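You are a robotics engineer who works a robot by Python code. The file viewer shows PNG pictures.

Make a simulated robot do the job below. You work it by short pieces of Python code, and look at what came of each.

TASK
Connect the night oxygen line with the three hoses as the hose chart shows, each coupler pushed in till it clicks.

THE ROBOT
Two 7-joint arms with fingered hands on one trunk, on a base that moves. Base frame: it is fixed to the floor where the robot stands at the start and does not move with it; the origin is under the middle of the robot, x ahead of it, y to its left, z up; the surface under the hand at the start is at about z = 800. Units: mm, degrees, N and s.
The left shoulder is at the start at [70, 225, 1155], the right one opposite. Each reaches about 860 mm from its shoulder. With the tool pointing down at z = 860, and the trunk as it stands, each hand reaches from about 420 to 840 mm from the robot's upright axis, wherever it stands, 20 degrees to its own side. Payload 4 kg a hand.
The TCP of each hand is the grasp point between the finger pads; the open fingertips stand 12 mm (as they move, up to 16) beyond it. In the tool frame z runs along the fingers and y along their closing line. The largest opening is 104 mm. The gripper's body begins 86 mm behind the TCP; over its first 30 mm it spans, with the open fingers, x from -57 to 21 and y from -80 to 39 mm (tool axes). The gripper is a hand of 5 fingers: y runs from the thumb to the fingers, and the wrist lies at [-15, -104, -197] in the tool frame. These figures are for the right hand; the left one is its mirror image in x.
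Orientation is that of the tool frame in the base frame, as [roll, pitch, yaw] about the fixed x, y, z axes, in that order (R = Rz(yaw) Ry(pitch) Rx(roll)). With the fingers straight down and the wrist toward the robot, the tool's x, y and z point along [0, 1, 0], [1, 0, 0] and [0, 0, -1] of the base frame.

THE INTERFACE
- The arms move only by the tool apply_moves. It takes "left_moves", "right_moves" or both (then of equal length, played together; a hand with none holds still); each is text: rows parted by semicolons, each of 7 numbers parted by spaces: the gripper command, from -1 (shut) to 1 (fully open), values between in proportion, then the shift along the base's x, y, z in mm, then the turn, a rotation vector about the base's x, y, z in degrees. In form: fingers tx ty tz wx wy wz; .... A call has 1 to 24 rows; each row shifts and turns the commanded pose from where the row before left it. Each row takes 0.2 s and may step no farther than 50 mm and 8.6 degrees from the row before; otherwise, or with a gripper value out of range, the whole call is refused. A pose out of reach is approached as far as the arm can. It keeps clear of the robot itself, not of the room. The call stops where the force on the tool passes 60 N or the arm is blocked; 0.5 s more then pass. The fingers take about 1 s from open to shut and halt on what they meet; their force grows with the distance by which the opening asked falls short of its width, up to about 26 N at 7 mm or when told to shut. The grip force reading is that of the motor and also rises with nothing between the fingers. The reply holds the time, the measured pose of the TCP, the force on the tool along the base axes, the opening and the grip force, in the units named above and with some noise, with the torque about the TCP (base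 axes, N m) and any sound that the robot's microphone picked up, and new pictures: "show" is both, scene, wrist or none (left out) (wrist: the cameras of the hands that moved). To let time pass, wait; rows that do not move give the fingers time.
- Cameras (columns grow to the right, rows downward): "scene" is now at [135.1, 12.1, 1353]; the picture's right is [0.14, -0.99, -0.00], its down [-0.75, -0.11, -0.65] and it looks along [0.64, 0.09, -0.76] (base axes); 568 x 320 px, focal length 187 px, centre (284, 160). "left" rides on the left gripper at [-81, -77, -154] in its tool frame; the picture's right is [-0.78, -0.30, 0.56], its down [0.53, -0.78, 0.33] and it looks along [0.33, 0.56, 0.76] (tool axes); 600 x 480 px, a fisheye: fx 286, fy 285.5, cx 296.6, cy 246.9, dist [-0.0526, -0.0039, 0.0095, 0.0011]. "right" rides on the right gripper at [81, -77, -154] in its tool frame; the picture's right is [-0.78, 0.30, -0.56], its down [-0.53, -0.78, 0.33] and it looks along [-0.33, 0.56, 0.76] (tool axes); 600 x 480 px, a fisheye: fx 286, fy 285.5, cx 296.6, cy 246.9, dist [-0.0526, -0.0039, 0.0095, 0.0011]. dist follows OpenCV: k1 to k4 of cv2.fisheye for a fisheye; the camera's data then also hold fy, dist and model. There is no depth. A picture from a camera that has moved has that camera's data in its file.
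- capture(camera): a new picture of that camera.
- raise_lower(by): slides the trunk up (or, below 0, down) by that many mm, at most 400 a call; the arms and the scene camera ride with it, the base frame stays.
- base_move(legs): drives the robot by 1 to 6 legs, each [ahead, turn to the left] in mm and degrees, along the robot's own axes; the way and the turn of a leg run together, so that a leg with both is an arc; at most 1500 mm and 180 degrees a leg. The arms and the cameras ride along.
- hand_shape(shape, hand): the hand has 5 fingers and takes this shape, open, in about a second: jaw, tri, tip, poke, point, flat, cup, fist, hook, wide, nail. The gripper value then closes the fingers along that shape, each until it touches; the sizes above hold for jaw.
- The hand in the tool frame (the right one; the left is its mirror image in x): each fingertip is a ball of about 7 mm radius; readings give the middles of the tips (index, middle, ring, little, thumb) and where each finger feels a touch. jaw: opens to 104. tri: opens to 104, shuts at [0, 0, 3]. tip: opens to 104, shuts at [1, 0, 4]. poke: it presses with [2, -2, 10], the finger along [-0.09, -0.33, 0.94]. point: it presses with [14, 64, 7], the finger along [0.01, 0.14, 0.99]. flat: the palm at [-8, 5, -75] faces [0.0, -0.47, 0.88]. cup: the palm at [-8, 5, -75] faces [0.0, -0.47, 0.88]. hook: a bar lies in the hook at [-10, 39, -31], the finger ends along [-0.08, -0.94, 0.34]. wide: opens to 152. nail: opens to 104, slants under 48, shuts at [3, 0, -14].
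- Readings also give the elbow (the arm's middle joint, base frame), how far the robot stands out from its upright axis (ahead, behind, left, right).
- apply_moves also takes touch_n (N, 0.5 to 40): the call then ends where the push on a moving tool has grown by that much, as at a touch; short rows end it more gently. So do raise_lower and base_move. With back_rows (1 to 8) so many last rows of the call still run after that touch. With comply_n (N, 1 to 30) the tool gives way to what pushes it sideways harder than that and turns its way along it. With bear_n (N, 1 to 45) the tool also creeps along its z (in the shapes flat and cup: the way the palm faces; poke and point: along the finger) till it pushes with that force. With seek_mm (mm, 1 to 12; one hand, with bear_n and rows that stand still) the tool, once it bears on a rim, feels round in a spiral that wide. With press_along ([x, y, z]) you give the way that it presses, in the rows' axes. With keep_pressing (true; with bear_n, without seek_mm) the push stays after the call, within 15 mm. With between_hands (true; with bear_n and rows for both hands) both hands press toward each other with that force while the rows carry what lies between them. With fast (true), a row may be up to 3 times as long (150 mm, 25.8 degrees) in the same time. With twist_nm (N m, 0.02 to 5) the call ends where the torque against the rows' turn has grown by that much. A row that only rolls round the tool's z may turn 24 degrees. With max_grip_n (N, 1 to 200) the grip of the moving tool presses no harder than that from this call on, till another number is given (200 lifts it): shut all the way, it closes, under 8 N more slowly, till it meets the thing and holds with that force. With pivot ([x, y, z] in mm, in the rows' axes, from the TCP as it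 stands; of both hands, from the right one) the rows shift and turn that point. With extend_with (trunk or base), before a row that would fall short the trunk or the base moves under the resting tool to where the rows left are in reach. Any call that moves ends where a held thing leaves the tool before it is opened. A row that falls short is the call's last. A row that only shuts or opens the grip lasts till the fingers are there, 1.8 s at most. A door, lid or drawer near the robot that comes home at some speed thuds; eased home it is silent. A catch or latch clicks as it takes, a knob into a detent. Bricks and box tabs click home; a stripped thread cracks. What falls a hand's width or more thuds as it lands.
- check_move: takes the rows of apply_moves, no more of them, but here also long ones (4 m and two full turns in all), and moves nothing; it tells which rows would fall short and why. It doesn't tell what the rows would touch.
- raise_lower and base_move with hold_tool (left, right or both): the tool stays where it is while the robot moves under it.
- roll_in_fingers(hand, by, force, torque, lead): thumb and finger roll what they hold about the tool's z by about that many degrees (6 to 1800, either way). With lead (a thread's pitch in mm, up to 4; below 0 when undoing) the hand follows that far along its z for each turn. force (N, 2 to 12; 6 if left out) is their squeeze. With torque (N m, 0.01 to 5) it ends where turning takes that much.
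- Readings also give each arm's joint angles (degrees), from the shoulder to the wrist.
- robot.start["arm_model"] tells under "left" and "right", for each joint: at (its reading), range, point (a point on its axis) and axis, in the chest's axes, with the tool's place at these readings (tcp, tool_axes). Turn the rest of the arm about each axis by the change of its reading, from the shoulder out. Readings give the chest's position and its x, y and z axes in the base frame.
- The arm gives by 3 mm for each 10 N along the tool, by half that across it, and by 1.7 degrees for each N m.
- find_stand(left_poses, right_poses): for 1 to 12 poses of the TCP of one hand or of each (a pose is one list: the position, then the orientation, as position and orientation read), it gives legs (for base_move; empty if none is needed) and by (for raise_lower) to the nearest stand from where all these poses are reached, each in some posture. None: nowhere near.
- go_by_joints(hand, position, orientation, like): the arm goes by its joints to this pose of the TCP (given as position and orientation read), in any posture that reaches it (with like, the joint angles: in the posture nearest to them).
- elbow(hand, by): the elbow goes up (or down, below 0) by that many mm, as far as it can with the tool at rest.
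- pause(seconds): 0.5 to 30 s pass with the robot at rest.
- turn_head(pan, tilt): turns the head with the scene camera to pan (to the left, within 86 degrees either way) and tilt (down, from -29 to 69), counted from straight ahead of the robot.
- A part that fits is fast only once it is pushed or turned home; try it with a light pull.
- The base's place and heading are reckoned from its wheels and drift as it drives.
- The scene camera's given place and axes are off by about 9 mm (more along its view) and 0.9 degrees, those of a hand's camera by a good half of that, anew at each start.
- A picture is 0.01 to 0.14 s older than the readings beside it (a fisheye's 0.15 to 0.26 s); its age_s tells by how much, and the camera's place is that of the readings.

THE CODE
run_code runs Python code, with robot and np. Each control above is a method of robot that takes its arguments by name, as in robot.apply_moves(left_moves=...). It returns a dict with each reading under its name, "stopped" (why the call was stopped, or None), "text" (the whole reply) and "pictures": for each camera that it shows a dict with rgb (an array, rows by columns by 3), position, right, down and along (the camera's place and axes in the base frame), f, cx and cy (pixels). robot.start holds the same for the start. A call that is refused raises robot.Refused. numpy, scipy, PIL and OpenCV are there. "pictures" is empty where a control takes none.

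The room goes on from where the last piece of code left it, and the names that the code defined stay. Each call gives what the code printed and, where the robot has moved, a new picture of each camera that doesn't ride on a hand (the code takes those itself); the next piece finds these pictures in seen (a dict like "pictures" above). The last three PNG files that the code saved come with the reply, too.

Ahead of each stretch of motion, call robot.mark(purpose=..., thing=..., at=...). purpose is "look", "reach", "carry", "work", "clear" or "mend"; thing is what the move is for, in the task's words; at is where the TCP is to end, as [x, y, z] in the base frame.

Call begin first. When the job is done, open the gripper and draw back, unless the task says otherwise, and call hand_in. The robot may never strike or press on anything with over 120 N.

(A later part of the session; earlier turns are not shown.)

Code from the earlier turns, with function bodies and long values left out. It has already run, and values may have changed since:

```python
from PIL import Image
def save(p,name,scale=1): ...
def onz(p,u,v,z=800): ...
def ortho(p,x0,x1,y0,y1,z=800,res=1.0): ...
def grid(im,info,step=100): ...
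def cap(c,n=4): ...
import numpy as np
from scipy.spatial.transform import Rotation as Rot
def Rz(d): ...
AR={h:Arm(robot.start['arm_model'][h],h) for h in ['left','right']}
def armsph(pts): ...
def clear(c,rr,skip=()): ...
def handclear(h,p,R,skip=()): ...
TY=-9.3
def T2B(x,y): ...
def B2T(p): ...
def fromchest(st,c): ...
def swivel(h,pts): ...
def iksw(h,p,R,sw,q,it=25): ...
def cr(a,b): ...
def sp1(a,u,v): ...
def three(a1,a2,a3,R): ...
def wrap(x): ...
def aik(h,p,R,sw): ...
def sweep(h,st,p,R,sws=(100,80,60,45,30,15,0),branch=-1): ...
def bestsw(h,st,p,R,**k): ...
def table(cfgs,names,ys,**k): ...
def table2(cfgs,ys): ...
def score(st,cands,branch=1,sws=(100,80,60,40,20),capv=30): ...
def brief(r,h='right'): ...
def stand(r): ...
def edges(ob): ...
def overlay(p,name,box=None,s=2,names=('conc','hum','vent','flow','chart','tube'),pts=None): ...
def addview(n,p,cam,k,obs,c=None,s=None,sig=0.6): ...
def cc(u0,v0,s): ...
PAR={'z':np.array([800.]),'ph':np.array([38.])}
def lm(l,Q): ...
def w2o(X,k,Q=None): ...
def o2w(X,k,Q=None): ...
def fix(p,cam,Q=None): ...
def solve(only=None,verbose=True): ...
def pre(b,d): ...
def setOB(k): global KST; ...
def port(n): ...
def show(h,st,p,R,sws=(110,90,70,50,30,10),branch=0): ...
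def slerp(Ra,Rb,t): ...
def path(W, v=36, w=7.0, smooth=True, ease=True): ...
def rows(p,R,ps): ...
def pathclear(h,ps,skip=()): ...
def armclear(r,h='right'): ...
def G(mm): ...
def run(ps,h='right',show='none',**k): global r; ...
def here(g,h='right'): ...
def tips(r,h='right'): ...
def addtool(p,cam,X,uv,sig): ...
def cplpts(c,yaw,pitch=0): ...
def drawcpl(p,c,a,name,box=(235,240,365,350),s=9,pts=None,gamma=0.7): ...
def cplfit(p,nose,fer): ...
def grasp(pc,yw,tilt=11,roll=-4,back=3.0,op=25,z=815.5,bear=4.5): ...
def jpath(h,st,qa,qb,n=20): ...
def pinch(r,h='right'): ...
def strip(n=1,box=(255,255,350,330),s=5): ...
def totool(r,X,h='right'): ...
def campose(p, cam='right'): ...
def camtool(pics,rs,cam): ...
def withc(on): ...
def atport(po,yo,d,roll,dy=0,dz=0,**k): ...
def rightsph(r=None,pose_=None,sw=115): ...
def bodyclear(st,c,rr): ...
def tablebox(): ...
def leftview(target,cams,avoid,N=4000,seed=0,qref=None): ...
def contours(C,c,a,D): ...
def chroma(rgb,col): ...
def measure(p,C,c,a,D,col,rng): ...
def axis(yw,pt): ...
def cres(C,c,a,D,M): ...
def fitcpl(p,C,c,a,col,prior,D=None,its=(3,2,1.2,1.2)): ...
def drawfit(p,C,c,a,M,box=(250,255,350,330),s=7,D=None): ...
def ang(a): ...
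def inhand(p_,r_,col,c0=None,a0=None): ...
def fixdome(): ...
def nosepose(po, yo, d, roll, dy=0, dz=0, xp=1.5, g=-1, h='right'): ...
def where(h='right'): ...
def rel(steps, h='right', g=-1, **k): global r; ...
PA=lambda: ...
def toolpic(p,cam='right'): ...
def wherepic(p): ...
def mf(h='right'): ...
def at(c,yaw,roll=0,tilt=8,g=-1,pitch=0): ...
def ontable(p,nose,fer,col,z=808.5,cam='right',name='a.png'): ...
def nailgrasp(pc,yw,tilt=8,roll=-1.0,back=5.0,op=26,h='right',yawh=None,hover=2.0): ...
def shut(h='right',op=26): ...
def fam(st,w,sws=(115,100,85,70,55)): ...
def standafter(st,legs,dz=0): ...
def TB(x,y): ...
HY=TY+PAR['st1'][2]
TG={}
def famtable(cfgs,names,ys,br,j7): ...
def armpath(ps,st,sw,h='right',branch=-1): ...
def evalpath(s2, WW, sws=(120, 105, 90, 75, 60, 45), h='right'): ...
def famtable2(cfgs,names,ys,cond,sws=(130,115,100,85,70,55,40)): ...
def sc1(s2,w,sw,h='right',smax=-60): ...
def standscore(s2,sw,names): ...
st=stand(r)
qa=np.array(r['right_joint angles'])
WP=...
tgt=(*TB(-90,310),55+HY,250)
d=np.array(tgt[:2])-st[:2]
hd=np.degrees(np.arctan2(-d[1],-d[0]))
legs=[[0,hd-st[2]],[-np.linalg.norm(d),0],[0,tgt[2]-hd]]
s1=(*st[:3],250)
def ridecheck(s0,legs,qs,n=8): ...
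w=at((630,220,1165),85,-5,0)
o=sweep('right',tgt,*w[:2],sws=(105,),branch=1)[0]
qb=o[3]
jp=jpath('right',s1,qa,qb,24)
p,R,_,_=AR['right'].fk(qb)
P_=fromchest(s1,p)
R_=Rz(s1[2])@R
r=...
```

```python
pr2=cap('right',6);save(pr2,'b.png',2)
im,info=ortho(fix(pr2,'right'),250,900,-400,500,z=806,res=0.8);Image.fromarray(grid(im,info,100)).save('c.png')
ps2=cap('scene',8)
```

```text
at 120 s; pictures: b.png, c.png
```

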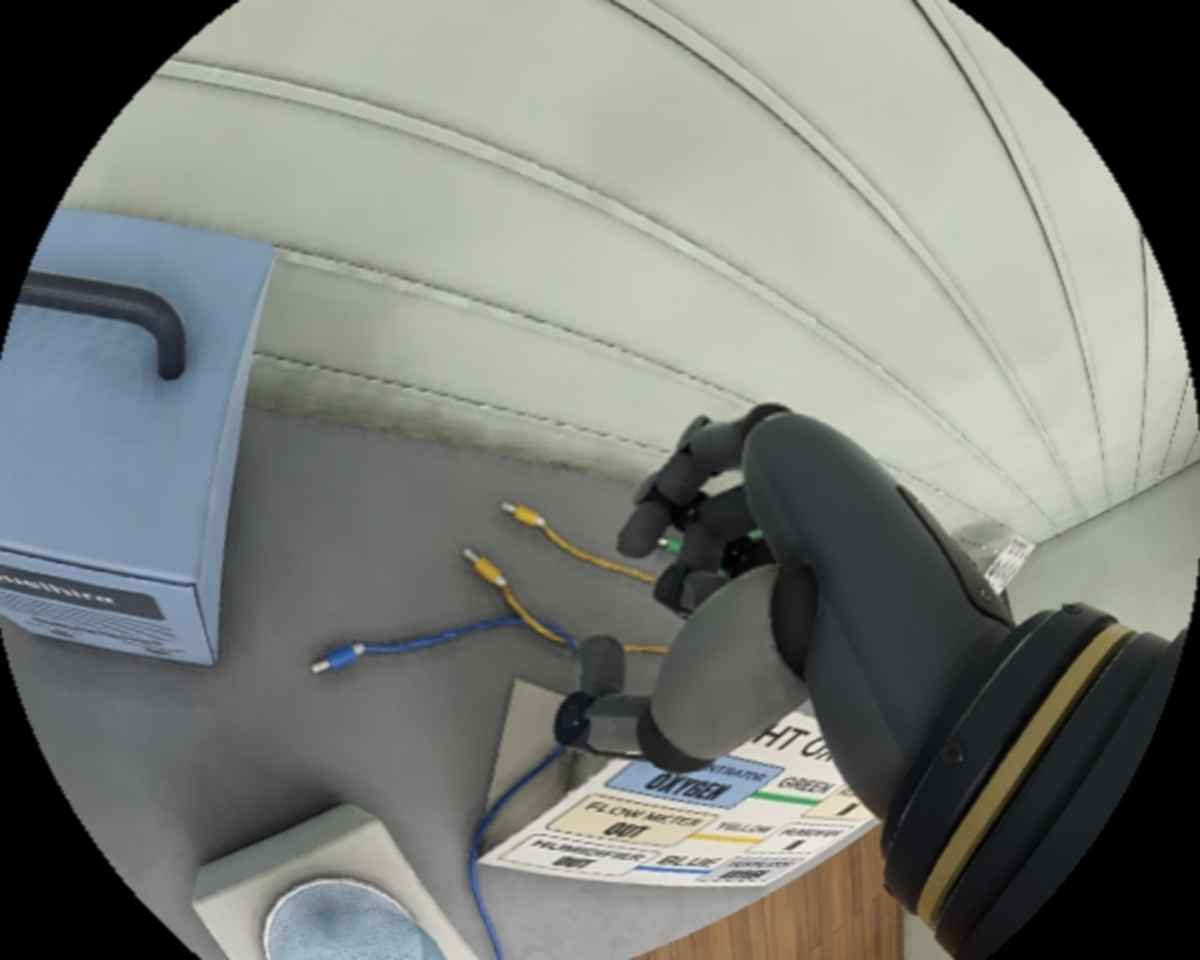

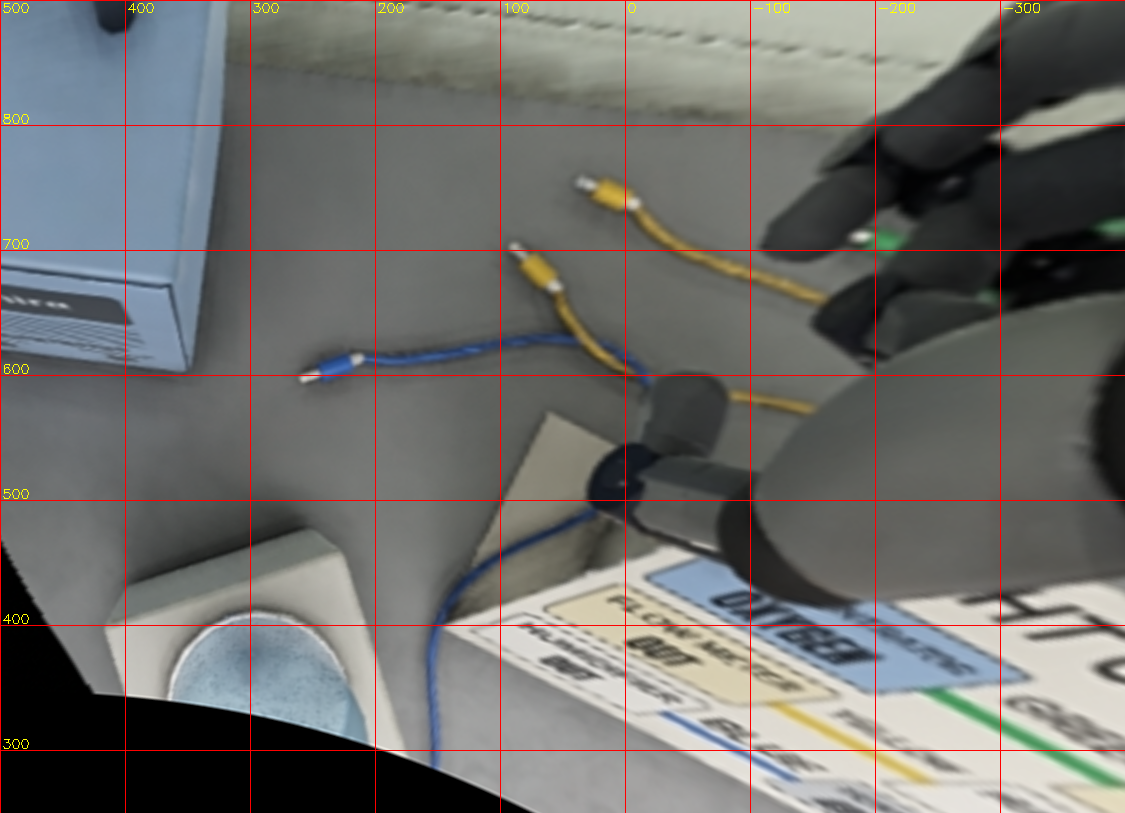

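```python
TG['y2']=[(ro,at((684,70,809),45,ro,8)) for ro in (-8,2,12)]
TG['y1']=[(ro,at((745,10,809),68,ro,8)) for ro in (-8,2,12)]
TG['g2']=[(ro,at((700,-203,809),76,ro,8)) for ro in (-8,2,12)]
for n in ('y2','y1','g2','flowO','flowI','conc'): print(n,[(ro,handclear('right',*w[:2])[:2]) for ro,w in TG[n]])
posf=lambda q:q[5]>0 and q[6]<120
famtable2([(hd,xx,tz) for hd in (30,45,60) for xx in (-20,-90) for tz in (60,160)],['y2','flowO'],[300,380,460,540,620],posf)
```

```text
y2 [(-8, (38.3, 'chart')), (2, (42.5, 'chart')), (12, (54.6, 'chart'))]
y1 [(-8, (42.3, 'wall')), (2, (38.5, 'wall')), (12, (32.6, 'wall'))]
g2 [(-8, (54.9, 'wall')), (2, (50.9, 'wall')), (12, (44.6, 'wall'))]
flowO [(-10, (10.4, 'vent')), (0, (9.6, 'vent')), (35, (7.3, 'vent')), (45, (6.7, 'vent'))]
flowI [(-10, (16.4, 'vent')), (5, (14.3, 'vent')), (20, (13.3, 'vent')), (50, (11.6, 'vent'))]
conc [(-12, (-0.5, 'vent'))]
                          300                   380                   460                   540                   620
 30  -20  60    y2            .                     .                     .                     .                     .          
 30  -20  60 flowO            .                     .           20/45@100-112  70  -2 37/45@100-116  73   5 45/45@85 -110  65  12
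 30  -20 160    y2            .                     .                     .                     .            7/ 2@130-149  40-146
 30  -20 160 flowO            .                     .            8/45@100-108  56 -16 32/45@100-119  62   0 43/45@85 -116  56   9
 30  -90  60    y2            .                     .                     .                     .           16/-8@40 -130  17 -74
 30  -90  60 flowO            .                     .                     .           34/45@100-111  70  -8 48/45@85 -104  63  -2
 30  -90 160    y2            .                     .                     .           11/-8@40 -145  20 -56 13/-8@130-149  17-148
 30  -90 160 flowO            .                     .                     .           26/45@100-111  58 -17 43/45@100-118  61 -10
 45  -20  60    y2            .                     .                     .                     .           10/-8@115-150  42-133
 45  -20  60 flowO            .           29/45@100-112  70   0 46/45@85 -105  65  13 41/45@85 -111  66  18 39/45@85 -116  66  19
 45  -20 160    y2            .                     .                     .                     .           15/ 2@130-143  39-156
 45  -20 160 flowO            .                     .           40/45@100-120  62   5 46/35@85 -112  67  12 45/35@85 -118  67  15
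 45  -90  60    y2            .                     .                     .            5/-8@40 -149  25 -54 15/-8@115-145  37-136
 45  -90  60 flowO            .                     .           44/45@85 -100  64  -1 50/45@85 -106  64   4 50/45@85 -110  64   5
 45  -90 160    y2            .                     .                     .            7/-8@55 -156  21 -64 20/-8@100-125  15-145
 45  -90 160 flowO            .                     .           34/45@100-112  59 -12 51/45@85 -109  55   0 49/35@85 -113  65   1
 60  -20  60    y2            .                     .                     .            4/-8@130-157  49-141  9/ 2@55  -93  19-134
 60  -20  60 flowO  35/45@115-124  74  -1 48/45@85 -105  65  15 38/35@85 -106  76  17 31/35@85 -110  76  21 31/35@85 -115  77  21
 60  -20 160    y2            .                     .                     .           10/ 2@130-148  42-150 22/-8@100-132  17-144
 60  -20 160 flowO            .           49/45@85 -107  56  10 47/35@85 -111  67  14 46/35@85 -117  68  19 39/35@85 -124  68  19
 60  -90  60    y2            .                     .                     .            8/-8@115-151  41-129 16/-8@85 -120  23-135
 60  -90  60 flowO            .           50/45@85 -100  64   0 50/45@85 -106  64   7 50/45@85 -110  64   9 41/45@85 -114  64   7
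 60  -90 160    y2            .                     .                     .           16/ 2@40  -69  11-140           .          
 60  -90 160 flowO            .           31/45@115-125  62 -12 54/45@85 -109  55   3 48/35@85 -113  66   5 48/45@70 -115  46  12
at 120 s; pictures: none, as the robot has not moved
```

```python
TG['y2']=[(ro,at((684,70,809),y,ro,8)) for ro in (2,14) for y in (45,55)]
TG['y1']=[(ro,at((745,10,809),68,ro,8)) for ro in (-8,2,12)]
famtable2([(hd,xx,tz) for hd in (15,45,75) for xx in (0,-80) for tz in (140,280)],['y2','y1'],[-150,0,150,300,450,600],posf,sws=(115,100,85,70,55,40,25,10))
```

```text
-150                     0                   150                   300                   450                   600
 15    0 140    y2            .                     .                     .                     .                     .                     .          
 15    0 140    y1            .                     .                     .            8/ 2@40 -103  17 -98           .                     .          
 15    0 280    y2            .                     .                     .                     .                     .                     .          
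 15    0 280    y1            .                     .                     .                     .                     .                     .          
 15  -80 140    y2            .                     .                     .                     .                     .                     .          
 15  -80 140    y1            .                     .                     .                     .                     .                     .          
 15  -80 280    y2            .                     .                     .                     .                     .                     .          
 15  -80 280    y1            .                     .                     .                     .                     .                     .          
 45    0 140    y2            .           25/14@70 -121  54 -61 23/14@55 -126  43 -54 11/14@55 -131  36 -68           .            5/14@25  -37  14-159
 45    0 140    y1            .           45/12@70 -116  42 -89 41/12@70 -122  38 -95 36/12@55 -105  24-114  5/ 2@25   54   3  95           .          
 45    0 280    y2            .                     .           14/14@40 -116  25 -56 11/14@25 -130  14 -47  5/14@10  -60   3-110           .          
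 45    0 280    y1            .                     .           23/ 2@55 -136  17 -75  8/ 2@55 -104   5-122           .                     .          
 45  -80 140    y2            .                     .                     .                     .                     .           16/ 2@40  -67  13-141
 45  -80 140    y1            .                     .           12/ 2@40 -106  20 -89           .                     .                     .          
 45  -80 280    y2            .                     .                     .                     .                     .                     .          
 45  -80 280    y1            .                     .                     .                     .                     .                     .          
 75    0 140    y2  35/14@70 -121  56 -56 35/14@55 -128  47 -47 25/14@25 -134  29 -23           .                     .                     .          
 75    0 140    y1  44/12@55 -110  39 -76 40/12@55 -123  34 -76 14/12@85 -129  41-114  4/12@70  -97  28-146           .                     .          
 75    0 280    y2            .           23/14@40 -122  29 -45 21/14@10 -136  17 -11  9/14@25 -138  12 -44 16/ 2@115-141  18-146           .          
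 75    0 280    y1            .           27/12@85 -127  27-108 29/12@85 -114  22-136           .                     .                     .          
 75  -80 140    y2            .           12/14@40 -103  33 -64  5/14@40 -112  27 -71           .                     .                     .          
 75  -80 140    y1   5/ 2@25  -76  27 -91 38/12@40  -79  25-111 29/12@40  -66  20-137           .                     .                     .          
 75  -80 280    y2            .                     .                     .            5/ 2@10 -129  10 -37           .                     .          
 75  -80 280    y1            .                     .                     .                     .                     .                     .
at 120 s; pictures: none, as the robot has not moved
```

```python
TG['g2']=[(ro,at((700,-203,809),76,ro,8)) for ro in (-8,2,12)]
TG['g1']=[(ro,at((738,-214,809),76,ro,8)) for ro in (-12,-4,4)]
def railtable(hd,xx,names,ys,tzs=(60,130,200,270),sws=(115,100,85,70,55,40)):
    print('heading',hd,'x',xx);print('      ',''.join('%15d'%y for y in ys))
    for n in names:
        row=''
        for yy in ys:
            b=(-9,0,0,0)
            for tz in tzs:
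                s2=(*TB(xx,yy),hd+HY,tz)
                for ro,w in TG[n]:
                    for o in sweep('right',s2,*w[:2],sws=sws,branch=1):
                        q=o[3];sc=min(o[1],o[2],abs(q[5])*1.5)
                        if q[6]<120 and sc>b[0]: b=(sc,ro,o[0],tz)
            row+='        .      ' if b[0]<4 else ' %2d/%3d@%-3dz%-3d'%b
        print('%6s'%n,row)
for hd,xx in ((90,0),(90,-50),(75,-20)):
    railtable(hd,xx,['y2','y1','g2','g1','pick','flowO','flowI','conc','ventL','ventR','humI'],[-400,-300,-200,-100,0,100,200,300,400,500])
```

```text
heading 90 x 0
                  -400           -300           -200           -100              0            100            200            300            400            500
    y2         .       27/ 14@70 z60  39/ 14@70 z60  33/ 14@40 z60  30/ 14@40 z60  19/ 14@40 z60   7/ 14@40 z60         .       18/  2@115z270 11/  2@115z130
    y1         .       45/ 12@70 z60  56/ 12@55 z60  45/ 12@55 z200 31/ 12@85 z270 27/ 12@85 z270 10/ 12@70 z200        .              .              .      
    g2  50/ 12@55 z130 35/ 12@55 z200 36/ 12@85 z270 26/  2@100z270 21/ -8@40 z270  9/  2@40 z200        .              .              .              .      
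    g1  41/  4@40 z130 30/  4@55 z200 25/  4@85 z200 24/-12@40 z270 10/-12@55 z200        .              .              .              .              .      
  pick         .        6/ -8@40 z130 12/ -8@55 z270 25/ 14@40 z270 18/ 14@55 z270 17/ 14@40 z60  21/ 14@100z270 13/ -8@70 z270 23/ -8@100z270 28/ -8@115z270
 flowO         .              .              .              .              .              .       49/ 45@85 z60  54/ 45@70 z200 54/ 35@70 z200 47/ 35@55 z200
 flowI         .              .              .              .              .              .       10/ 50@115z60  55/ 50@85 z130 51/ 50@70 z130 50/ 20@70 z270
  conc         .              .              .              .              .        8/-12@40 z60  20/-12@55 z200 30/-12@55 z270 37/-12@40 z270 41/-12@40 z270
 ventL         .              .              .              .              .       22/ 40@115z60  45/ 40@85 z130 43/ 40@85 z130 43/ 25@85 z270 40/ 10@85 z270
 ventR         .              .              .              .       31/ 40@115z60  45/ 40@85 z130 43/ 40@85 z130 44/ 25@85 z270 41/ 10@85 z270 36/ 10@100z270
  humI         .       47/ 38@85 z130 45/ 38@85 z130 44/ 25@85 z270 36/ 25@85 z200 34/ 10@85 z270 28/ 10@100z270        .              .              .      
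heading 90 x -50
                  -400           -300           -200           -100              0            100            200            300            400            500
    y2         .              .       16/ 14@55 z60  20/ 14@40 z60  17/ 14@40 z60   8/ 14@40 z60         .              .       10/  2@115z200  7/  2@115z60 
    y1         .       12/  2@40 z60  47/ 12@55 z60  40/ 12@40 z130 34/ 12@55 z200 24/ 12@55 z200  5/  2@40 z60         .              .              .      
    g2  48/ 12@55 z60  34/ 12@100z200 31/ 12@100z200 20/  2@85 z200 11/ -8@40 z200        .              .              .              .              .      
    g1  49/  4@55 z60  34/  4@85 z130 27/  4@100z200 18/-12@40 z200  9/ -4@55 z60         .              .              .              .              .      
  pick         .        5/ -8@40 z60  14/  2@40 z200 22/ 14@55 z270 26/ 14@40 z200 25/ 14@55 z270 24/ 14@85 z270 13/ -8@55 z270 30/ -8@115z270 19/ -8@115z200
 flowO         .              .              .              .              .              .       37/ 45@115z60  54/ 45@85 z130 58/ 35@70 z200 54/ 35@55 z200
 flowI         .              .              .              .              .              .              .       55/ 50@85 z60  58/ 50@70 z130 46/ 50@70 z130
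  conc         .              .              .              .              .              .       16/-12@55 z130 30/-12@40 z270 39/-12@40 z270 41/-12@40 z270
 ventL         .              .              .              .              .       25/ 40@115z60  47/ 40@85 z200 46/ 25@85 z270 47/ 25@85 z270 39/ 10@85 z270
 ventR         .              .              .              .       32/ 40@115z60  49/ 40@85 z200 47/ 25@85 z270 46/ 25@85 z270 39/ 10@85 z270 41/ 10@85 z270
  humI         .       48/ 38@85 z130 46/ 38@85 z130 42/ 25@85 z270 34/ 25@85 z200 35/ 10@85 z270 25/ 10@85 z270 13/ 10@85 z270        .              .      
heading 75 x -20
                  -400           -300           -200           -100              0            100            200            300            400            500
    y2         .              .       29/ 14@70 z60  35/ 14@70 z60  32/ 14@55 z60  24/ 14@40 z60  13/ 14@40 z60         .              .       15/  2@115z200
    y1         .       18/  2@55 z60  50/ 12@70 z60  52/ 12@55 z130 46/ 12@55 z130 37/ 12@70 z200 25/ 12@70 z200 12/ 12@55 z60         .              .      
    g2  50/ 12@70 z60  49/ 12@55 z130 40/ 12@70 z200 33/ 12@100z200 22/ -8@40 z270 12/  2@55 z60         .              .              .              .      
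    g1  41/  4@70 z60  38/  4@55 z130 36/  4@40 z60  33/  4@85 z200 22/-12@40 z200 22/-12@40 z200        .              .              .              .      
  pick         .              .       10/ -8@40 z200 18/  2@40 z270 25/ 14@40 z270 17/ 14@40 z60  17/ 14@40 z60  26/ 14@85 z270 15/ 14@40 z60  31/ -8@115z270
 flowO         .              .              .              .              .              .              .       51/ 45@85 z130 51/ 35@85 z200 49/ 35@70 z200
 flowI         .              .              .              .              .              .              .       40/ 50@100z60  51/ 50@85 z200 45/ 50@70 z270
  conc         .              .              .              .              .              .       12/-12@55 z130 23/-12@55 z200 31/-12@55 z270 32/-12@55 z270
 ventL         .              .              .              .              .              .       28/ 40@100z60  40/ 40@85 z130 38/ 25@85 z200 36/ 25@100z270
 ventR         .              .              .              .              .       31/ 40@100z60  42/ 40@85 z130 39/ 25@100z270 35/ 25@100z270 32/ 10@100z270
  humI         .       27/ 38@100z60  42/ 38@85 z130 41/ 38@85 z130 36/ 25@85 z200 30/ 10@85 z200 30/ 10@100z270 18/ 10@115z200        .              .
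at 120 s; pictures: none, as the robot has not moved
```

```python
robot.mark(purpose='look',thing='floor beside the table',at=r['right_position'])
r=robot.turn_head(pan=-68,tilt=48)
ps3=cap('scene',4);save(ps3,'a.png',2)
st=stand(r);tgt=(*TB(-15,-100),90+HY,250)
d=np.array(tgt[:2])-st[:2];hm=np.degrees(np.arctan2(-d[1],-d[0]));h1=2*hm-tgt[2];t2=tgt[2]-h1
L=np.linalg.norm(d)*np.radians(t2/2)/np.sin(np.radians(t2/2))
legs=[[0,h1-st[2]],[-L,t2]];print(legs,standafter(st,legs),tgt)
print(ridecheck(st,legs,{'right':np.array(r['right_joint angles']),'left':np.array(r['left_joint angles'])},n=20))
im,info=ortho(fix(ps3,'scene'),-600,900,-1200,600,z=0,res=2);Image.fromarray(grid(im,info,200)).save('b.png')
```

```text
[[0, np.float64(70.88109809921355)], [np.float64(-731.8353089410031), np.float64(-7.943700507959335)]] (np.float64(-52.77340302007188), np.float64(-94.42010854221232), np.float64(81.55171787295072), 250.20000000000005) (np.float64(-52.77328874204635), np.float64(-94.41864882586042), np.float64(81.55171787295053), 250)
(55.5, 'handle')
at 121 s; pictures: scene, a.png, b.png
```

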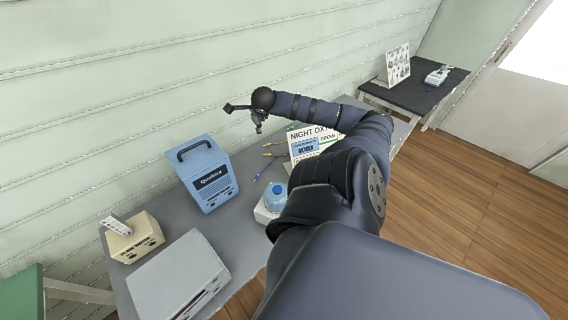

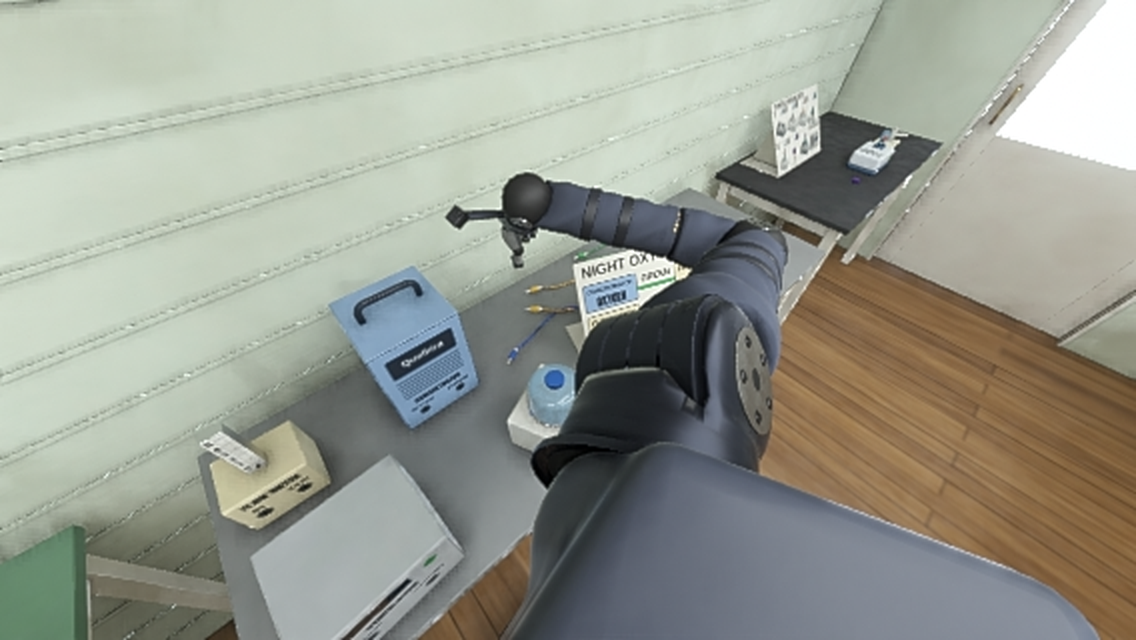

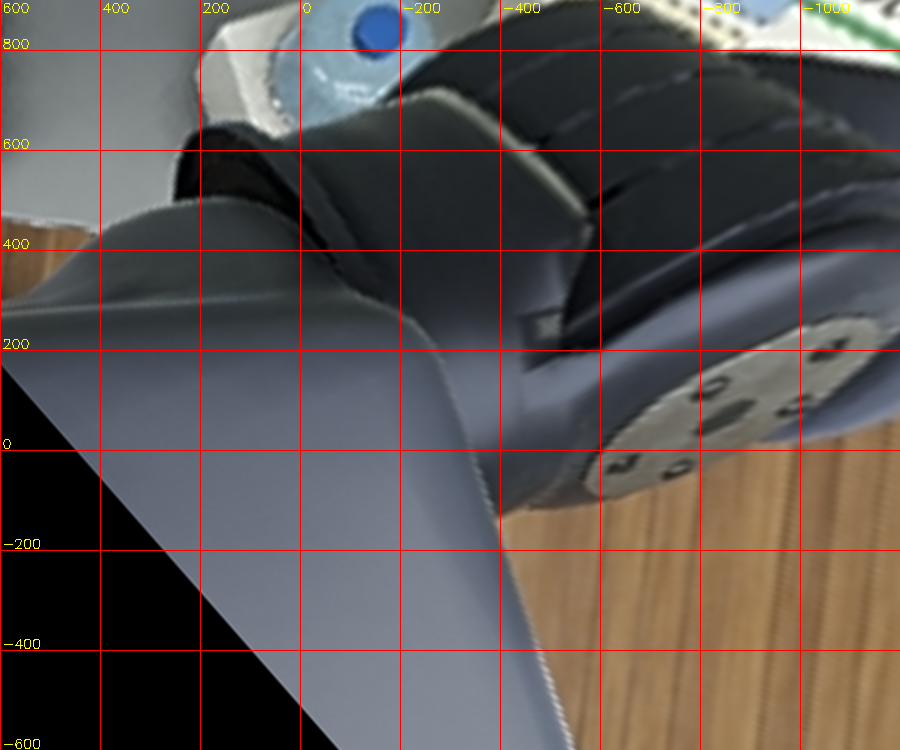

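```python
for yy in (-200,-140,-80):
  for xx in (0,):
    for tz in (60,110):
        s2=(*TB(xx,yy),90+HY,tz);print('stand',xx,yy,tz)
        for c,yw,ro,ti in [((684,70,809),45,8,8),((684,70,809),45,14,8),((684,80,930),45,10,8),((560,230,1000),60,10,8)]:
            w=at(c,yw,ro,ti);print('  ',c,ro,handclear('right',*w[:2])[:2],' | '.join('%d m%d c%d %s'%(o[0],o[1],o[2],o[3].round().astype(int).tolist()) for o in sweep('right',s2,*w[:2],sws=(85,70,55),branch=1)))
```

```text
stand 0 -200 60
   (684, 70, 809) 8 (48.8, 'chart') 85 m33 c20 [8, 74, -26, 74, -131, 79, -51] | 70 m43 c19 [36, 80, -66, 74, -121, 71, -45] | 55 m21 c16 [84, 79, -126, 74, -111, 63, -41]
   (684, 70, 809) 14 (58.1, 'chart') 85 m38 c29 [2, 74, -19, 73, -125, 75, -54] | 70 m48 c34 [28, 81, -57, 73, -115, 67, -49] | 55 m19 c31 [87, 81, -128, 73, -105, 58, -45]
   (684, 80, 930) 10 (51.1, 'chart') 85 m27 c53 [-3, 85, -8, 83, -120, 88, -53] | 70 m36 c58 [-29, 95, 7, 83, -110, 79, -49] | 55 m37 c62 [-28, 105, -5, 83, -100, 69, -46]
   (560, 230, 1000) 10 (74.3, 'chart') 85 m18 c103 [95, 71, -100, 88, -114, 96, -49] | 70 m12 c130 [120, 66, -134, 88, -103, 86, -46] | 55 m17 c149 [-48, 122, 24, 88, -93, 76, -44]
stand 0 -200 110
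   (684, 70, 809) 8 (48.8, 'chart') 85 m30 c13 [13, 68, -34, 67, -134, 73, -51] | 70 m40 c15 [31, 74, -64, 67, -123, 67, -45] | 55 m42 c12 [60, 74, -104, 67, -113, 59, -41]
   (684, 70, 809) 14 (58.1, 'chart') 85 m35 c26 [8, 69, -28, 66, -128, 70, -54] | 70 m46 c29 [26, 75, -58, 66, -118, 63, -49] | 55 m45 c28 [58, 77, -102, 66, -107, 55, -46]
   (684, 80, 930) 10 (51.1, 'chart') 85 m31 c55 [6, 81, -20, 80, -124, 84, -52] | 70 m38 c60 [83, 86, -108, 80, -114, 75, -47] | 55 m16 c64 [-50, 102, 13, 80, -103, 66, -44]
   (560, 230, 1000) 10 (74.3, 'chart') 85 m22 c116 [81, 70, -91, 86, -118, 93, -47] | 70 m20 c139 [108, 67, -127, 86, -107, 83, -43] | 55 m8 c154 [-58, 121, 29, 86, -97, 72, -41]
stand 0 -140 60
   (684, 70, 809) 8 (48.8, 'chart') 85 m29 c21 [-27, 72, 8, 84, -134, 79, -51] | 70 m35 c21 [-30, 82, -1, 84, -125, 71, -44] | 55 m-1 c17 [-68, 92, 25, 84, -116, 62, -38]
   (684, 70, 809) 14 (58.1, 'chart') 85 m33 c28 [-33, 72, 15, 83, -128, 75, -54] | 70 m23 c35 [-42, 81, 12, 83, -119, 66, -48] | 55 m53 c32 [16, 91, -58, 83, -111, 57, -43]
   (684, 80, 930) 10 (51.1, 'chart') 85 m23 c53 [113, 101, -124, 93, -122, 88, -54] | 70 m37 c59 [53, 99, -75, 93, -113, 78, -48] | 55 m41 c63 [9, 105, -43, 93, -104, 67, -45]
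   (560, 230, 1000) 10 (74.3, 'chart') 85 m17 c103 [102, 81, -108, 101, -114, 97, -46] | 70 m26 c132 [-39, 107, 25, 101, -105, 86, -42] | 55 m29 c152 [-31, 118, 7, 101, -96, 74, -40]
stand 0 -140 110
   (684, 70, 809) 8 (48.8, 'chart') 85 m26 c14 [-16, 68, -6, 77, -138, 74, -50] | 70 m35 c18 [-8, 77, -26, 77, -128, 67, -43] | 55 m44 c15 [34, 83, -79, 77, -120, 59, -37]
   (684, 70, 809) 14 (58.1, 'chart') 85 m32 c27 [-21, 68, 0, 76, -132, 70, -54] | 70 m41 c32 [-17, 77, -16, 76, -123, 62, -48] | 55 m50 c30 [20, 84, -65, 76, -114, 54, -43]
   (684, 80, 930) 10 (51.1, 'chart') 85 m19 c55 [-46, 77, 32, 90, -126, 84, -52] | 70 m36 c61 [84, 96, -110, 90, -117, 74, -47] | 55 m47 c65 [3, 99, -41, 90, -108, 64, -42]
   (560, 230, 1000) 10 (74.3, 'chart') 85 m21 c116 [75, 80, -85, 100, -119, 94, -44] | 70 m10 c141 [-56, 105, 36, 100, -110, 83, -39] | 55 m23 c157 [-42, 115, 13, 100, -101, 72, -36]
stand 0 -80 60
   (684, 70, 809) 8 (48.8, 'chart') 85 m16 c15 [-49, 66, 29, 92, -137, 78, -52] | 70 m0 c19 [-65, 75, 33, 92, -129, 70, -44] | 55 m27 c16 [77, 98, -120, 92, -122, 61, -37]
   (684, 70, 809) 14 (58.1, 'chart') 85 m13 c25 [-52, 65, 34, 90, -131, 74, -56] | 70 m5 c31 [111, 107, -141, 90, -123, 65, -49] | 55 m28 c31 [76, 100, -119, 90, -116, 55, -43]
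   (684, 80, 930) 10 (51.1, 'chart') 85 m28 c53 [102, 111, -113, 101, -124, 86, -56] | 70 m38 c59 [69, 109, -93, 101, -115, 76, -50] | 55 m36 c64 [36, 110, -71, 101, -108, 65, -45]
   (560, 230, 1000) 10 (74.3, 'chart') 85 m17 c104 [30, 93, -36, 113, -115, 98, -44] | 70 m29 c134 [-3, 104, -11, 113, -107, 86, -40] | 55 m31 c155 [-11, 116, -13, 113, -99, 73, -37]
stand 0 -80 110
   (684, 70, 809) 8 (48.8, 'chart') 85 m22 c10 [-38, 63, 16, 85, -141, 73, -52] | 70 m22 c16 [-44, 73, 10, 85, -133, 66, -44] | 55 m16 c15 [-49, 83, 4, 85, -126, 58, -36]
   (684, 70, 809) 14 (58.1, 'chart') 85 m24 c22 [-41, 63, 20, 84, -135, 69, -56] | 70 m16 c30 [-49, 72, 16, 84, -127, 61, -49] | 55 m4 c30 [-61, 82, 16, 84, -120, 53, -42]
   (684, 80, 930) 10 (51.1, 'chart') 85 m17 c55 [115, 112, -130, 97, -129, 83, -54] | 70 m35 c61 [85, 106, -112, 97, -121, 73, -48] | 55 m42 c66 [43, 104, -81, 97, -113, 63, -42]
   (560, 230, 1000) 10 (74.3, 'chart') 85 m20 c116 [-17, 88, 6, 111, -120, 94, -43] | 70 m32 c142 [-16, 100, -5, 111, -113, 83, -37] | 55 m32 c160 [-21, 112, -9, 111, -106, 71, -33]
at 121 s; pictures: none, as the robot has not moved
```

```python
st=stand(r);tgt=(*TB(-5,-190),90+HY,250)
d=np.array(tgt[:2])-st[:2];hm=np.degrees(np.arctan2(-d[1],-d[0]));h1=2*hm-tgt[2];t2=tgt[2]-h1
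L=np.linalg.norm(d)*np.radians(t2/2)/np.sin(np.radians(t2/2))
legs=[[0,float(h1-st[2])],[float(-L),float(t2)]];print(legs,standafter(st,legs),tgt)
print(ridecheck(st,legs,{'right':np.array(r['right_joint angles']),'left':np.array(r['left_joint angles'])},n=30))
pe=fromchest(tgt,AR['right'].fk(r['right_joint angles'])[0])
robot.mark(purpose='reach',thing='yellow hose coupler',at=pe.tolist())
r=robot.base_move(legs=legs);brief(r)
ps4=cap('scene',8);pr4=cap('right',6);pl4=cap('left',4)
overlay(fix(ps4,'scene'),'a.png',s=2);overlay(fix(pr4,'right'),'b.png',s=2);save(pl4,'c.png',1)
```

```text
[[0, 71.4029264072197], [-822.4822578961416, -8.465528815965484]] (np.float64(-56.10443298054001), np.float64(-184.91307780536454), np.float64(81.55171787295049), 250.20000000000005) (np.float64(-56.1042956205648), np.float64(-184.91121422863404), np.float64(81.55171787295053), 250)
(56.2, 'handle')
t 128.9 stopped: None
 pos [596.3, 128.9, 1150.8] ori [175.2, 0.0, 120.0] F [-0.4, -1.1, 0.7] T [-0.01, -0.01, 0.03] w 29.7 gf 0.0
 q [-38.0, 67.6, 39.6, 116.1, -143.2, 77.4, -115.9] elbow [494.4, -254.7, 1305.3] base [-34.8, -182.5, 81.2] chest [-37.9, -182.0, 1405.5]
 | right_fingertips: [[1.7, 22.1, -14.0], [-8.4, -3.0, -48.6], [-24.9, -7.5, -54.7], [-36.4, -7.6, -61.3], [2.6, -23.6, -14.6]]
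at 129 s; pictures: scene, a.png, b.png, c.png
```

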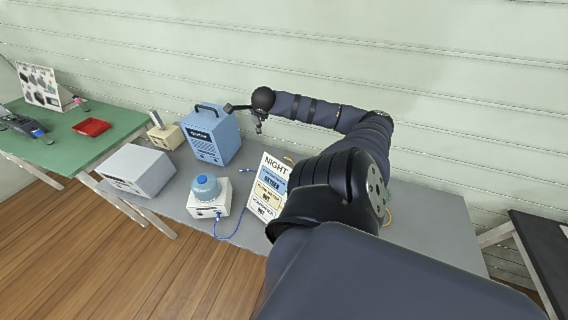

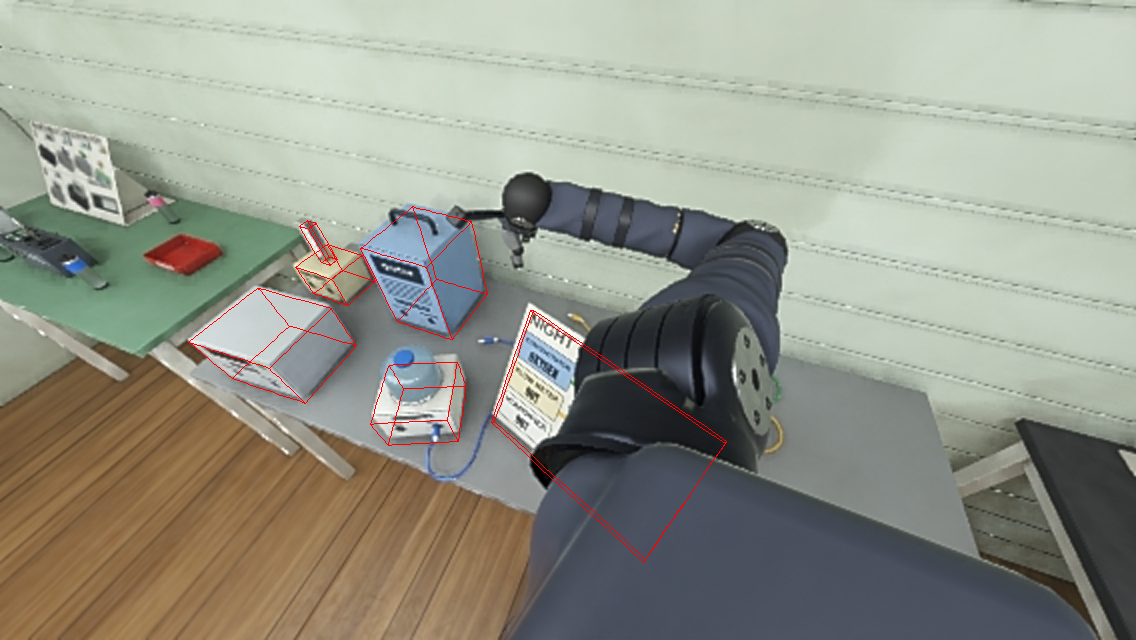

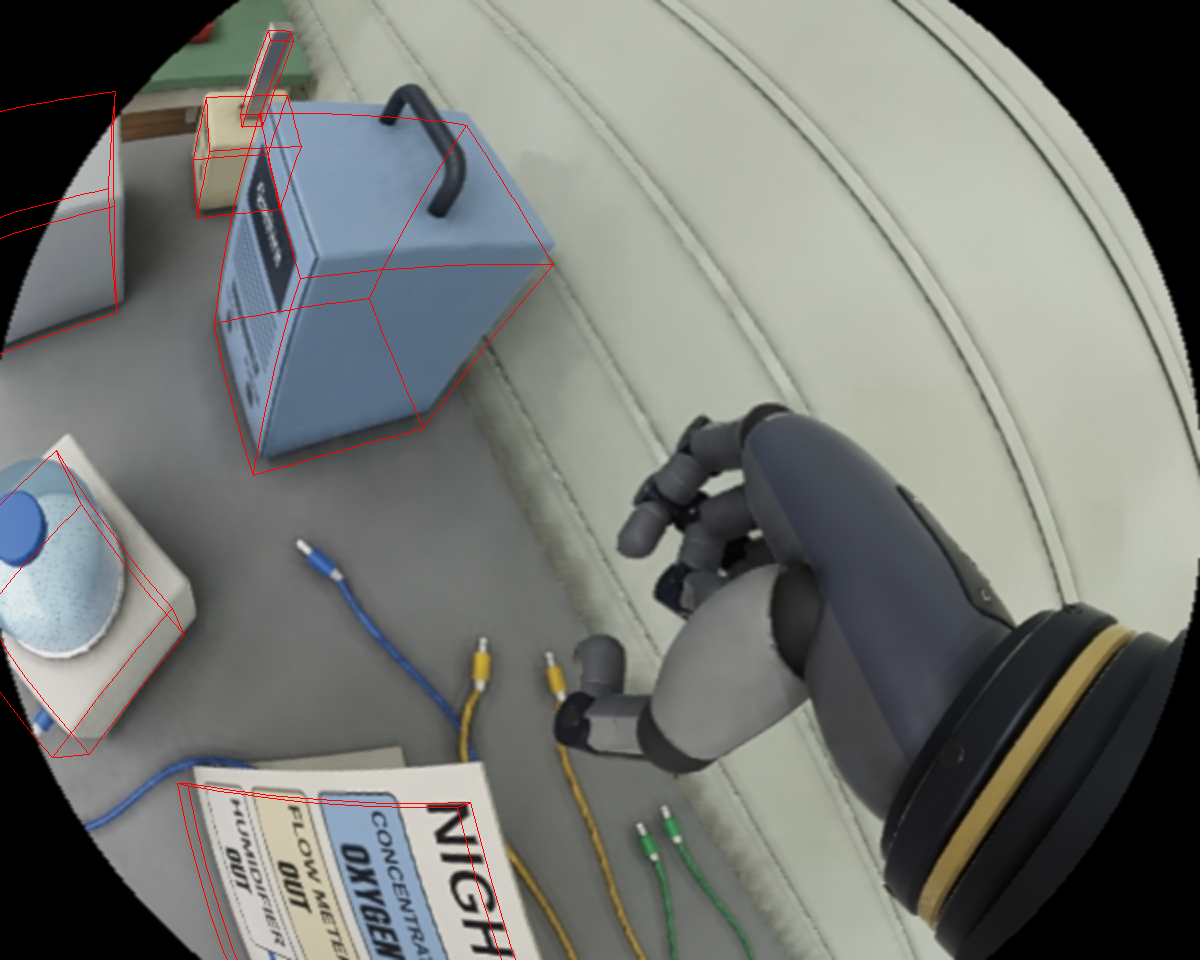

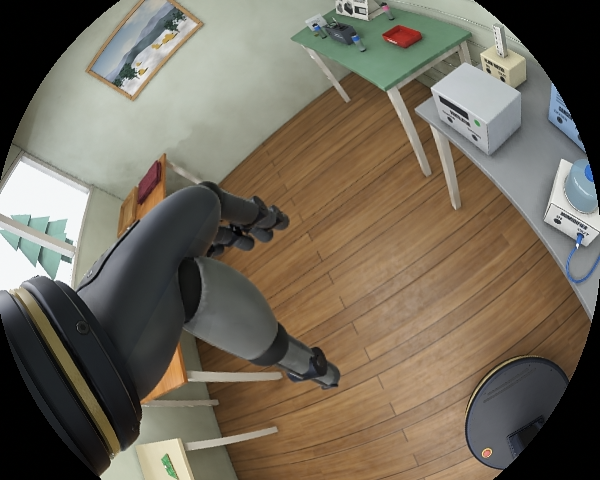

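```python
addview('r4',pr4,'right',2,{'conc.FTR':(317,259),'conc.BTR':(553,244),'conc.BTL':(463,112),'conc.FTL':(266,101),'conc.FBR':(263,457),'conc.BBR':(427,410),'chartTL':(481,763),'chartBL':(194,766),'hum.BTL':(68,435),'flow.FBR':(201,214),'footL':(400,748)},s=2,sig=0.9)
solve(only=['st2']);setOB(2);fixdome()
overlay(fix(ps4,'scene'),'a.png',box=(80,80,320,260),s=5);overlay(fix(pr4,'right'),'b.png',s=2)
C=fix(pr4,'right')
for nm,xy in dict(b2=(321,561),y2=(481,667),y2n=(483,640),y1=(555,680),y1n=(549,654),g2=(649,846),g1=(673,829)).items(): print(nm,onz(C,xy[0]/2-.5,xy[1]/2-.5,808))
print(stand(r),B2T(o2w([*stand(r)[:2],0],2)),stand(r)[2]-PAR['st2'][2]-TY)
```

```text
S1 rms 0.27 []
S0 rms 0.34 []
S3 rms 0.49 [('hum.BBL', [0.1, 2.1])]
R3 rms 0.74 [('b2', [1.0, 1.0])]
L0 rms 0.95 [('hum.BTR', [-3.1, 1.2]), ('hum.BTL', [0.1, -2.7])]
R0 rms 0.32 []
L3 rms 0.79 []
R4 rms 1.36 [('conc.FBR', [-3.0, -0.1]), ('conc.BBR', [-3.2, -2.1]), ('hum.BBR', [-3.5, 0.2])]
R21 rms 0.65 []
R15 rms 0.93 [('conc.pR', [0.1, -1.4])]
R12 rms 2.14 [('conc.FBR', [1.8, 3.7])]
r4 rms 0.90 []
st2 [-16.03, 23.18, 2.59] +- [0.6, 0.5, 0.1]
b2 [626.2 249.8 808. ]
y2 [706.3  89.1 808. ]
y2n [724.8 108.9 808. ]
y1 [766.5  32.2 808. ]
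y1n [778.5  57.2 808. ]
g2 [ 733.1 -188.   808. ]
g1 [ 771.6 -199.4  808. ]
(-37.9, -182.0, np.float64(81.2573225642211), 250.5) [ -19.5 -182. ] 87.96464984252795
at 129 s; pictures: a.png, b.png
```

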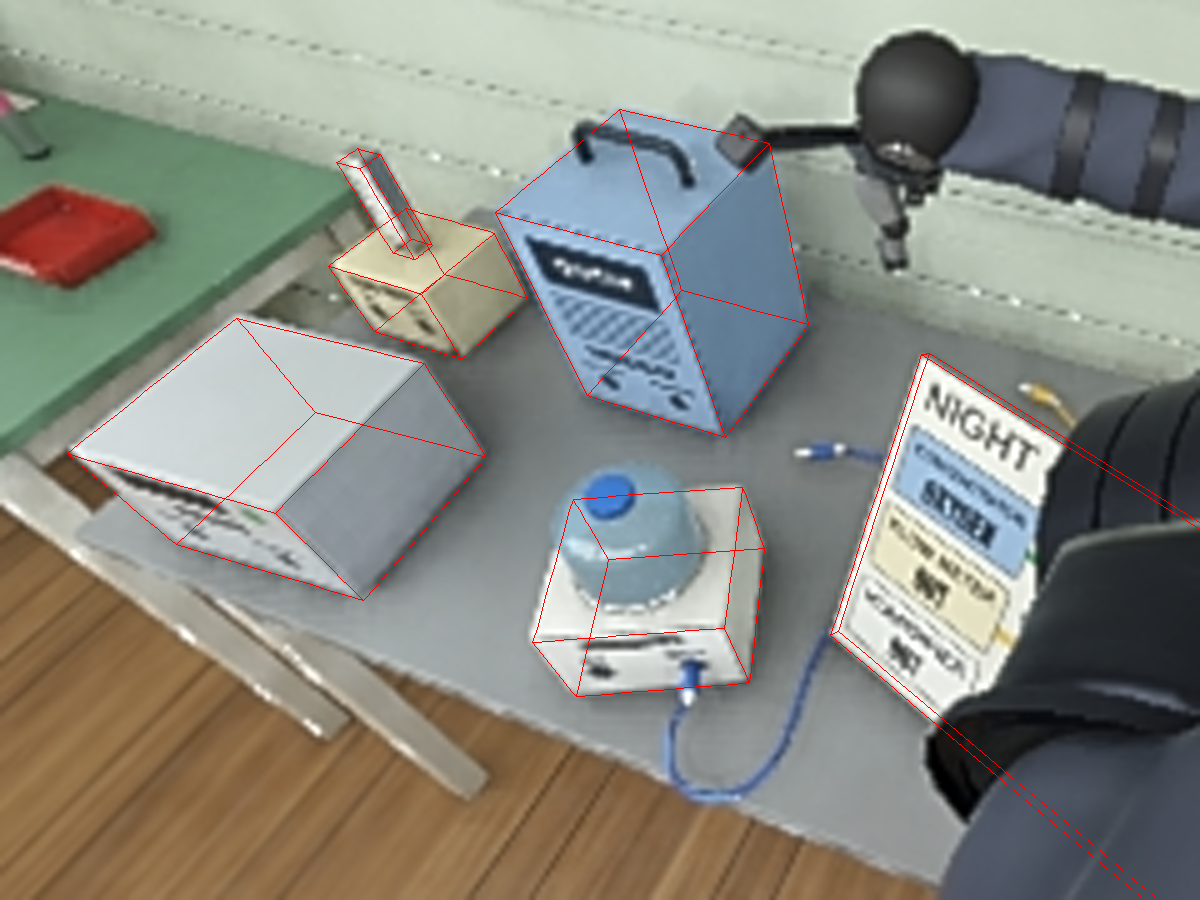

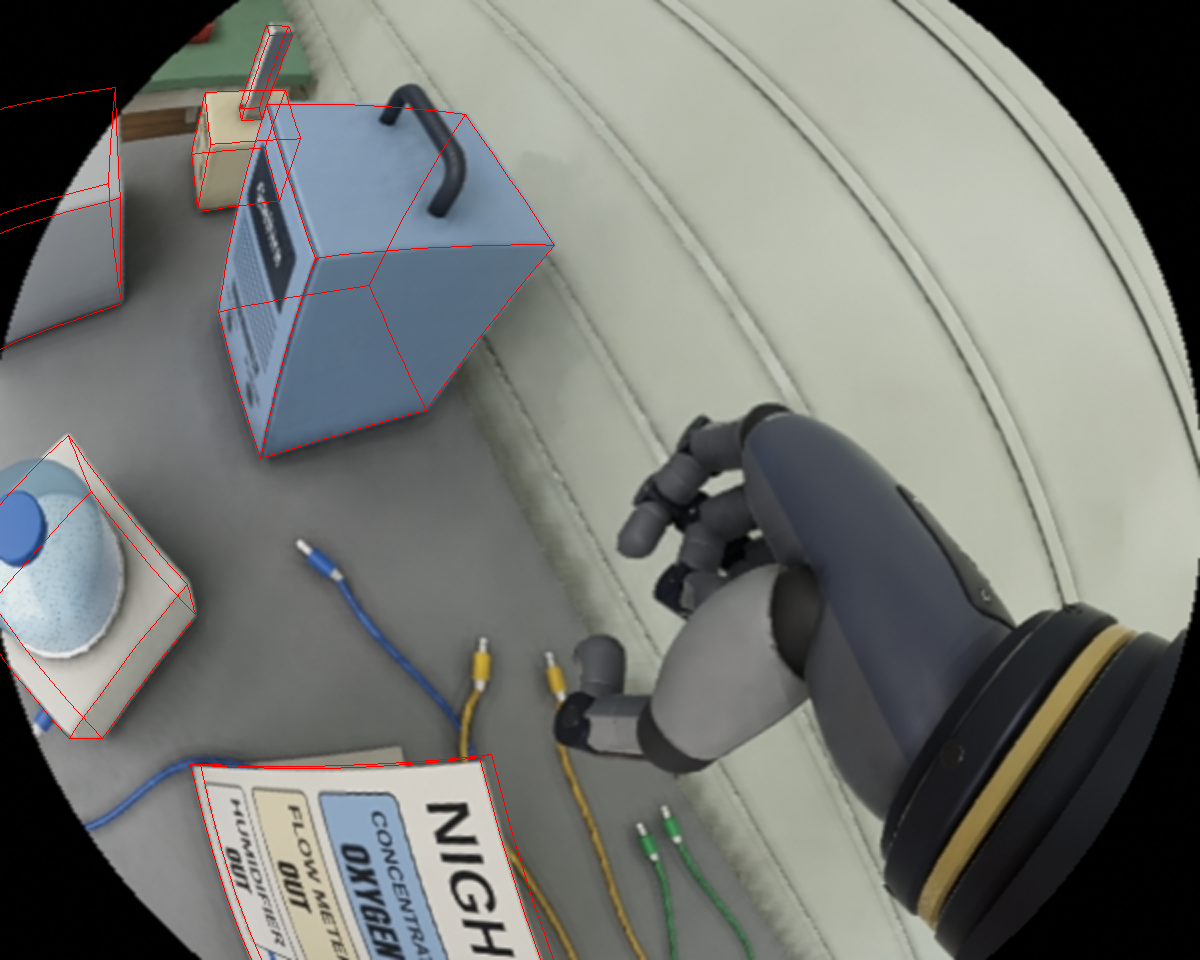

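```python
st=stand(r)
def armsph(pts,n=14):
    sh,el,wr=pts[1],pts[3],pts[5]
    t=np.linspace(0.1,0.95,n)
    c=[sh+(el-sh)*t_ for t_ in np.linspace(0,1,6)]+[el+(wr-el)*t_ for t_ in t]
    return np.array(c),np.r_[[60,55,50,48,48,48],np.interp(t,[0.14,0.88],[45,33])]
for tz in (100,170):
  s2=(*st[:3],tz)
  for yw in (47,40,33):
    for ro in (0,4,8):
        w=at((703,85,809),yw,ro,7);print(tz,yw,ro,handclear('right',*w[:2]),' | '.join('%d m%d c%d %s'%(o[0],o[1],o[2],o[3].round().astype(int).tolist()) for o in sweep('right',s2,*w[:2],sws=(100,85,70),branch=1)))
print(w2o(PAR['pt_chartTL'],2))
```

```text
100 47 0 (38.9, 'chart', 0) 100 m12 c-19 [10, 60, -20, 67, -151, 84, -57] | 85 m24 c-11 [20, 67, -41, 67, -140, 79, -50] | 70 m35 c-10 [39, 72, -72, 67, -129, 73, -44]
100 47 4 (42.0, 'chart', 0) 100 m16 c-12 [8, 61, -17, 67, -147, 82, -59] | 85 m27 c-3 [17, 68, -38, 67, -136, 76, -52] | 70 m38 c-2 [37, 73, -69, 67, -126, 70, -46]
100 47 8 (46.5, 'chart', 0) 100 m20 c-5 [6, 62, -15, 67, -144, 79, -60] | 85 m31 c5 [14, 69, -35, 67, -133, 74, -54] | 70 m41 c7 [34, 74, -66, 67, -122, 67, -48]
100 40 0 (48.6, 'chart', 0) 100 m15 c-23 [16, 60, -25, 63, -149, 87, -52] | 85 m27 c-15 [25, 66, -47, 63, -137, 82, -46] | 70 m38 c-14 [43, 70, -76, 63, -125, 76, -40]
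100 40 4 (49.3, 'chart', 0) 100 m18 c-16 [13, 61, -22, 63, -145, 84, -53] | 85 m30 c-6 [23, 67, -43, 63, -134, 79, -47] | 70 m41 c-4 [41, 71, -73, 63, -122, 73, -42]
100 40 8 (51.5, 'chart', 0) 100 m21 c-8 [11, 62, -19, 64, -142, 82, -55] | 85 m33 c2 [20, 68, -39, 64, -131, 77, -49] | 70 m44 c4 [39, 73, -70, 64, -119, 70, -44]
100 33 0 (52.0, 'foot', 3) 100 m17 c-28 [21, 59, -29, 58, -146, 89, -48] | 85 m30 c-19 [31, 65, -51, 58, -134, 84, -42] | 70 m36 c-17 [47, 68, -79, 58, -121, 78, -38]
100 33 4 (54.7, 'foot', 3) 100 m20 c-19 [18, 60, -26, 60, -143, 87, -49] | 85 m33 c-10 [28, 66, -48, 60, -131, 82, -43] | 70 m39 c-7 [45, 70, -77, 60, -119, 75, -39]
100 33 8 (57.4, 'foot', 3) 100 m23 c-11 [15, 61, -23, 61, -140, 85, -50] | 85 m35 c0 [25, 67, -44, 61, -128, 79, -44] | 70 m42 c2 [42, 71, -74, 61, -116, 72, -40]
170 47 0 (38.9, 'chart', 0) 100 m9 c-33 [17, 53, -28, 51, -154, 74, -56] | 85 m21 c-26 [24, 58, -48, 51, -143, 70, -50] | 70 m32 c-23 [34, 61, -71, 51, -131, 66, -45]
170 47 4 (42.0, 'chart', 0) 100 m13 c-24 [15, 54, -26, 52, -150, 72, -59] | 85 m24 c-16 [22, 59, -45, 52, -139, 68, -53] | 70 m36 c-13 [33, 63, -69, 52, -128, 63, -48]
170 47 8 (46.5, 'chart', 0) 100 m17 c-14 [14, 55, -24, 52, -146, 70, -61] | 85 m28 c-5 [20, 60, -43, 52, -135, 65, -55] | 70 m39 c-2 [31, 64, -66, 52, -124, 60, -50]
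170 40 0 (48.6, 'chart', 0) 100 m12 c-38 [22, 52, -33, 47, -152, 76, -52] | 85 m24 c-31 [28, 56, -52, 47, -139, 73, -47] | 70 m36 c-28 [38, 59, -74, 47, -127, 68, -43]
170 40 4 (49.3, 'chart', 0) 100 m15 c-27 [20, 53, -30, 48, -148, 74, -54] | 85 m27 c-20 [26, 58, -49, 48, -136, 70, -49] | 70 m39 c-17 [36, 61, -72, 48, -124, 65, -45]
170 40 8 (51.5, 'chart', 0) 100 m19 c-17 [18, 54, -27, 49, -145, 72, -56] | 85 m31 c-9 [24, 59, -46, 49, -133, 68, -51] | 70 m43 c-5 [35, 63, -69, 49, -121, 63, -47]
170 33 0 (52.0, 'foot', 3) 100 m15 c-40 [27, 51, -37, 41, -149, 78, -49] | 85 m28 c-36 [33, 54, -56, 41, -136, 75, -45] | 70 m38 c-31 [41, 56, -76, 41, -123, 70, -41]
170 33 4 (54.7, 'foot', 3) 100 m18 c-30 [24, 52, -34, 43, -146, 76, -50] | 85 m31 c-24 [31, 56, -53, 43, -133, 72, -46] | 70 m41 c-20 [39, 59, -74, 43, -120, 68, -42]
170 33 8 (57.4, 'foot', 3) 100 m21 c-20 [22, 54, -31, 45, -143, 74, -51] | 85 m33 c-13 [28, 58, -50, 45, -130, 70, -47] | 70 m42 c-9 [38, 61, -72, 45, -118, 65, -43]
[ 557.2   91.6 1064.4]
at 129 s; pictures: none, as the robot has not moved
```

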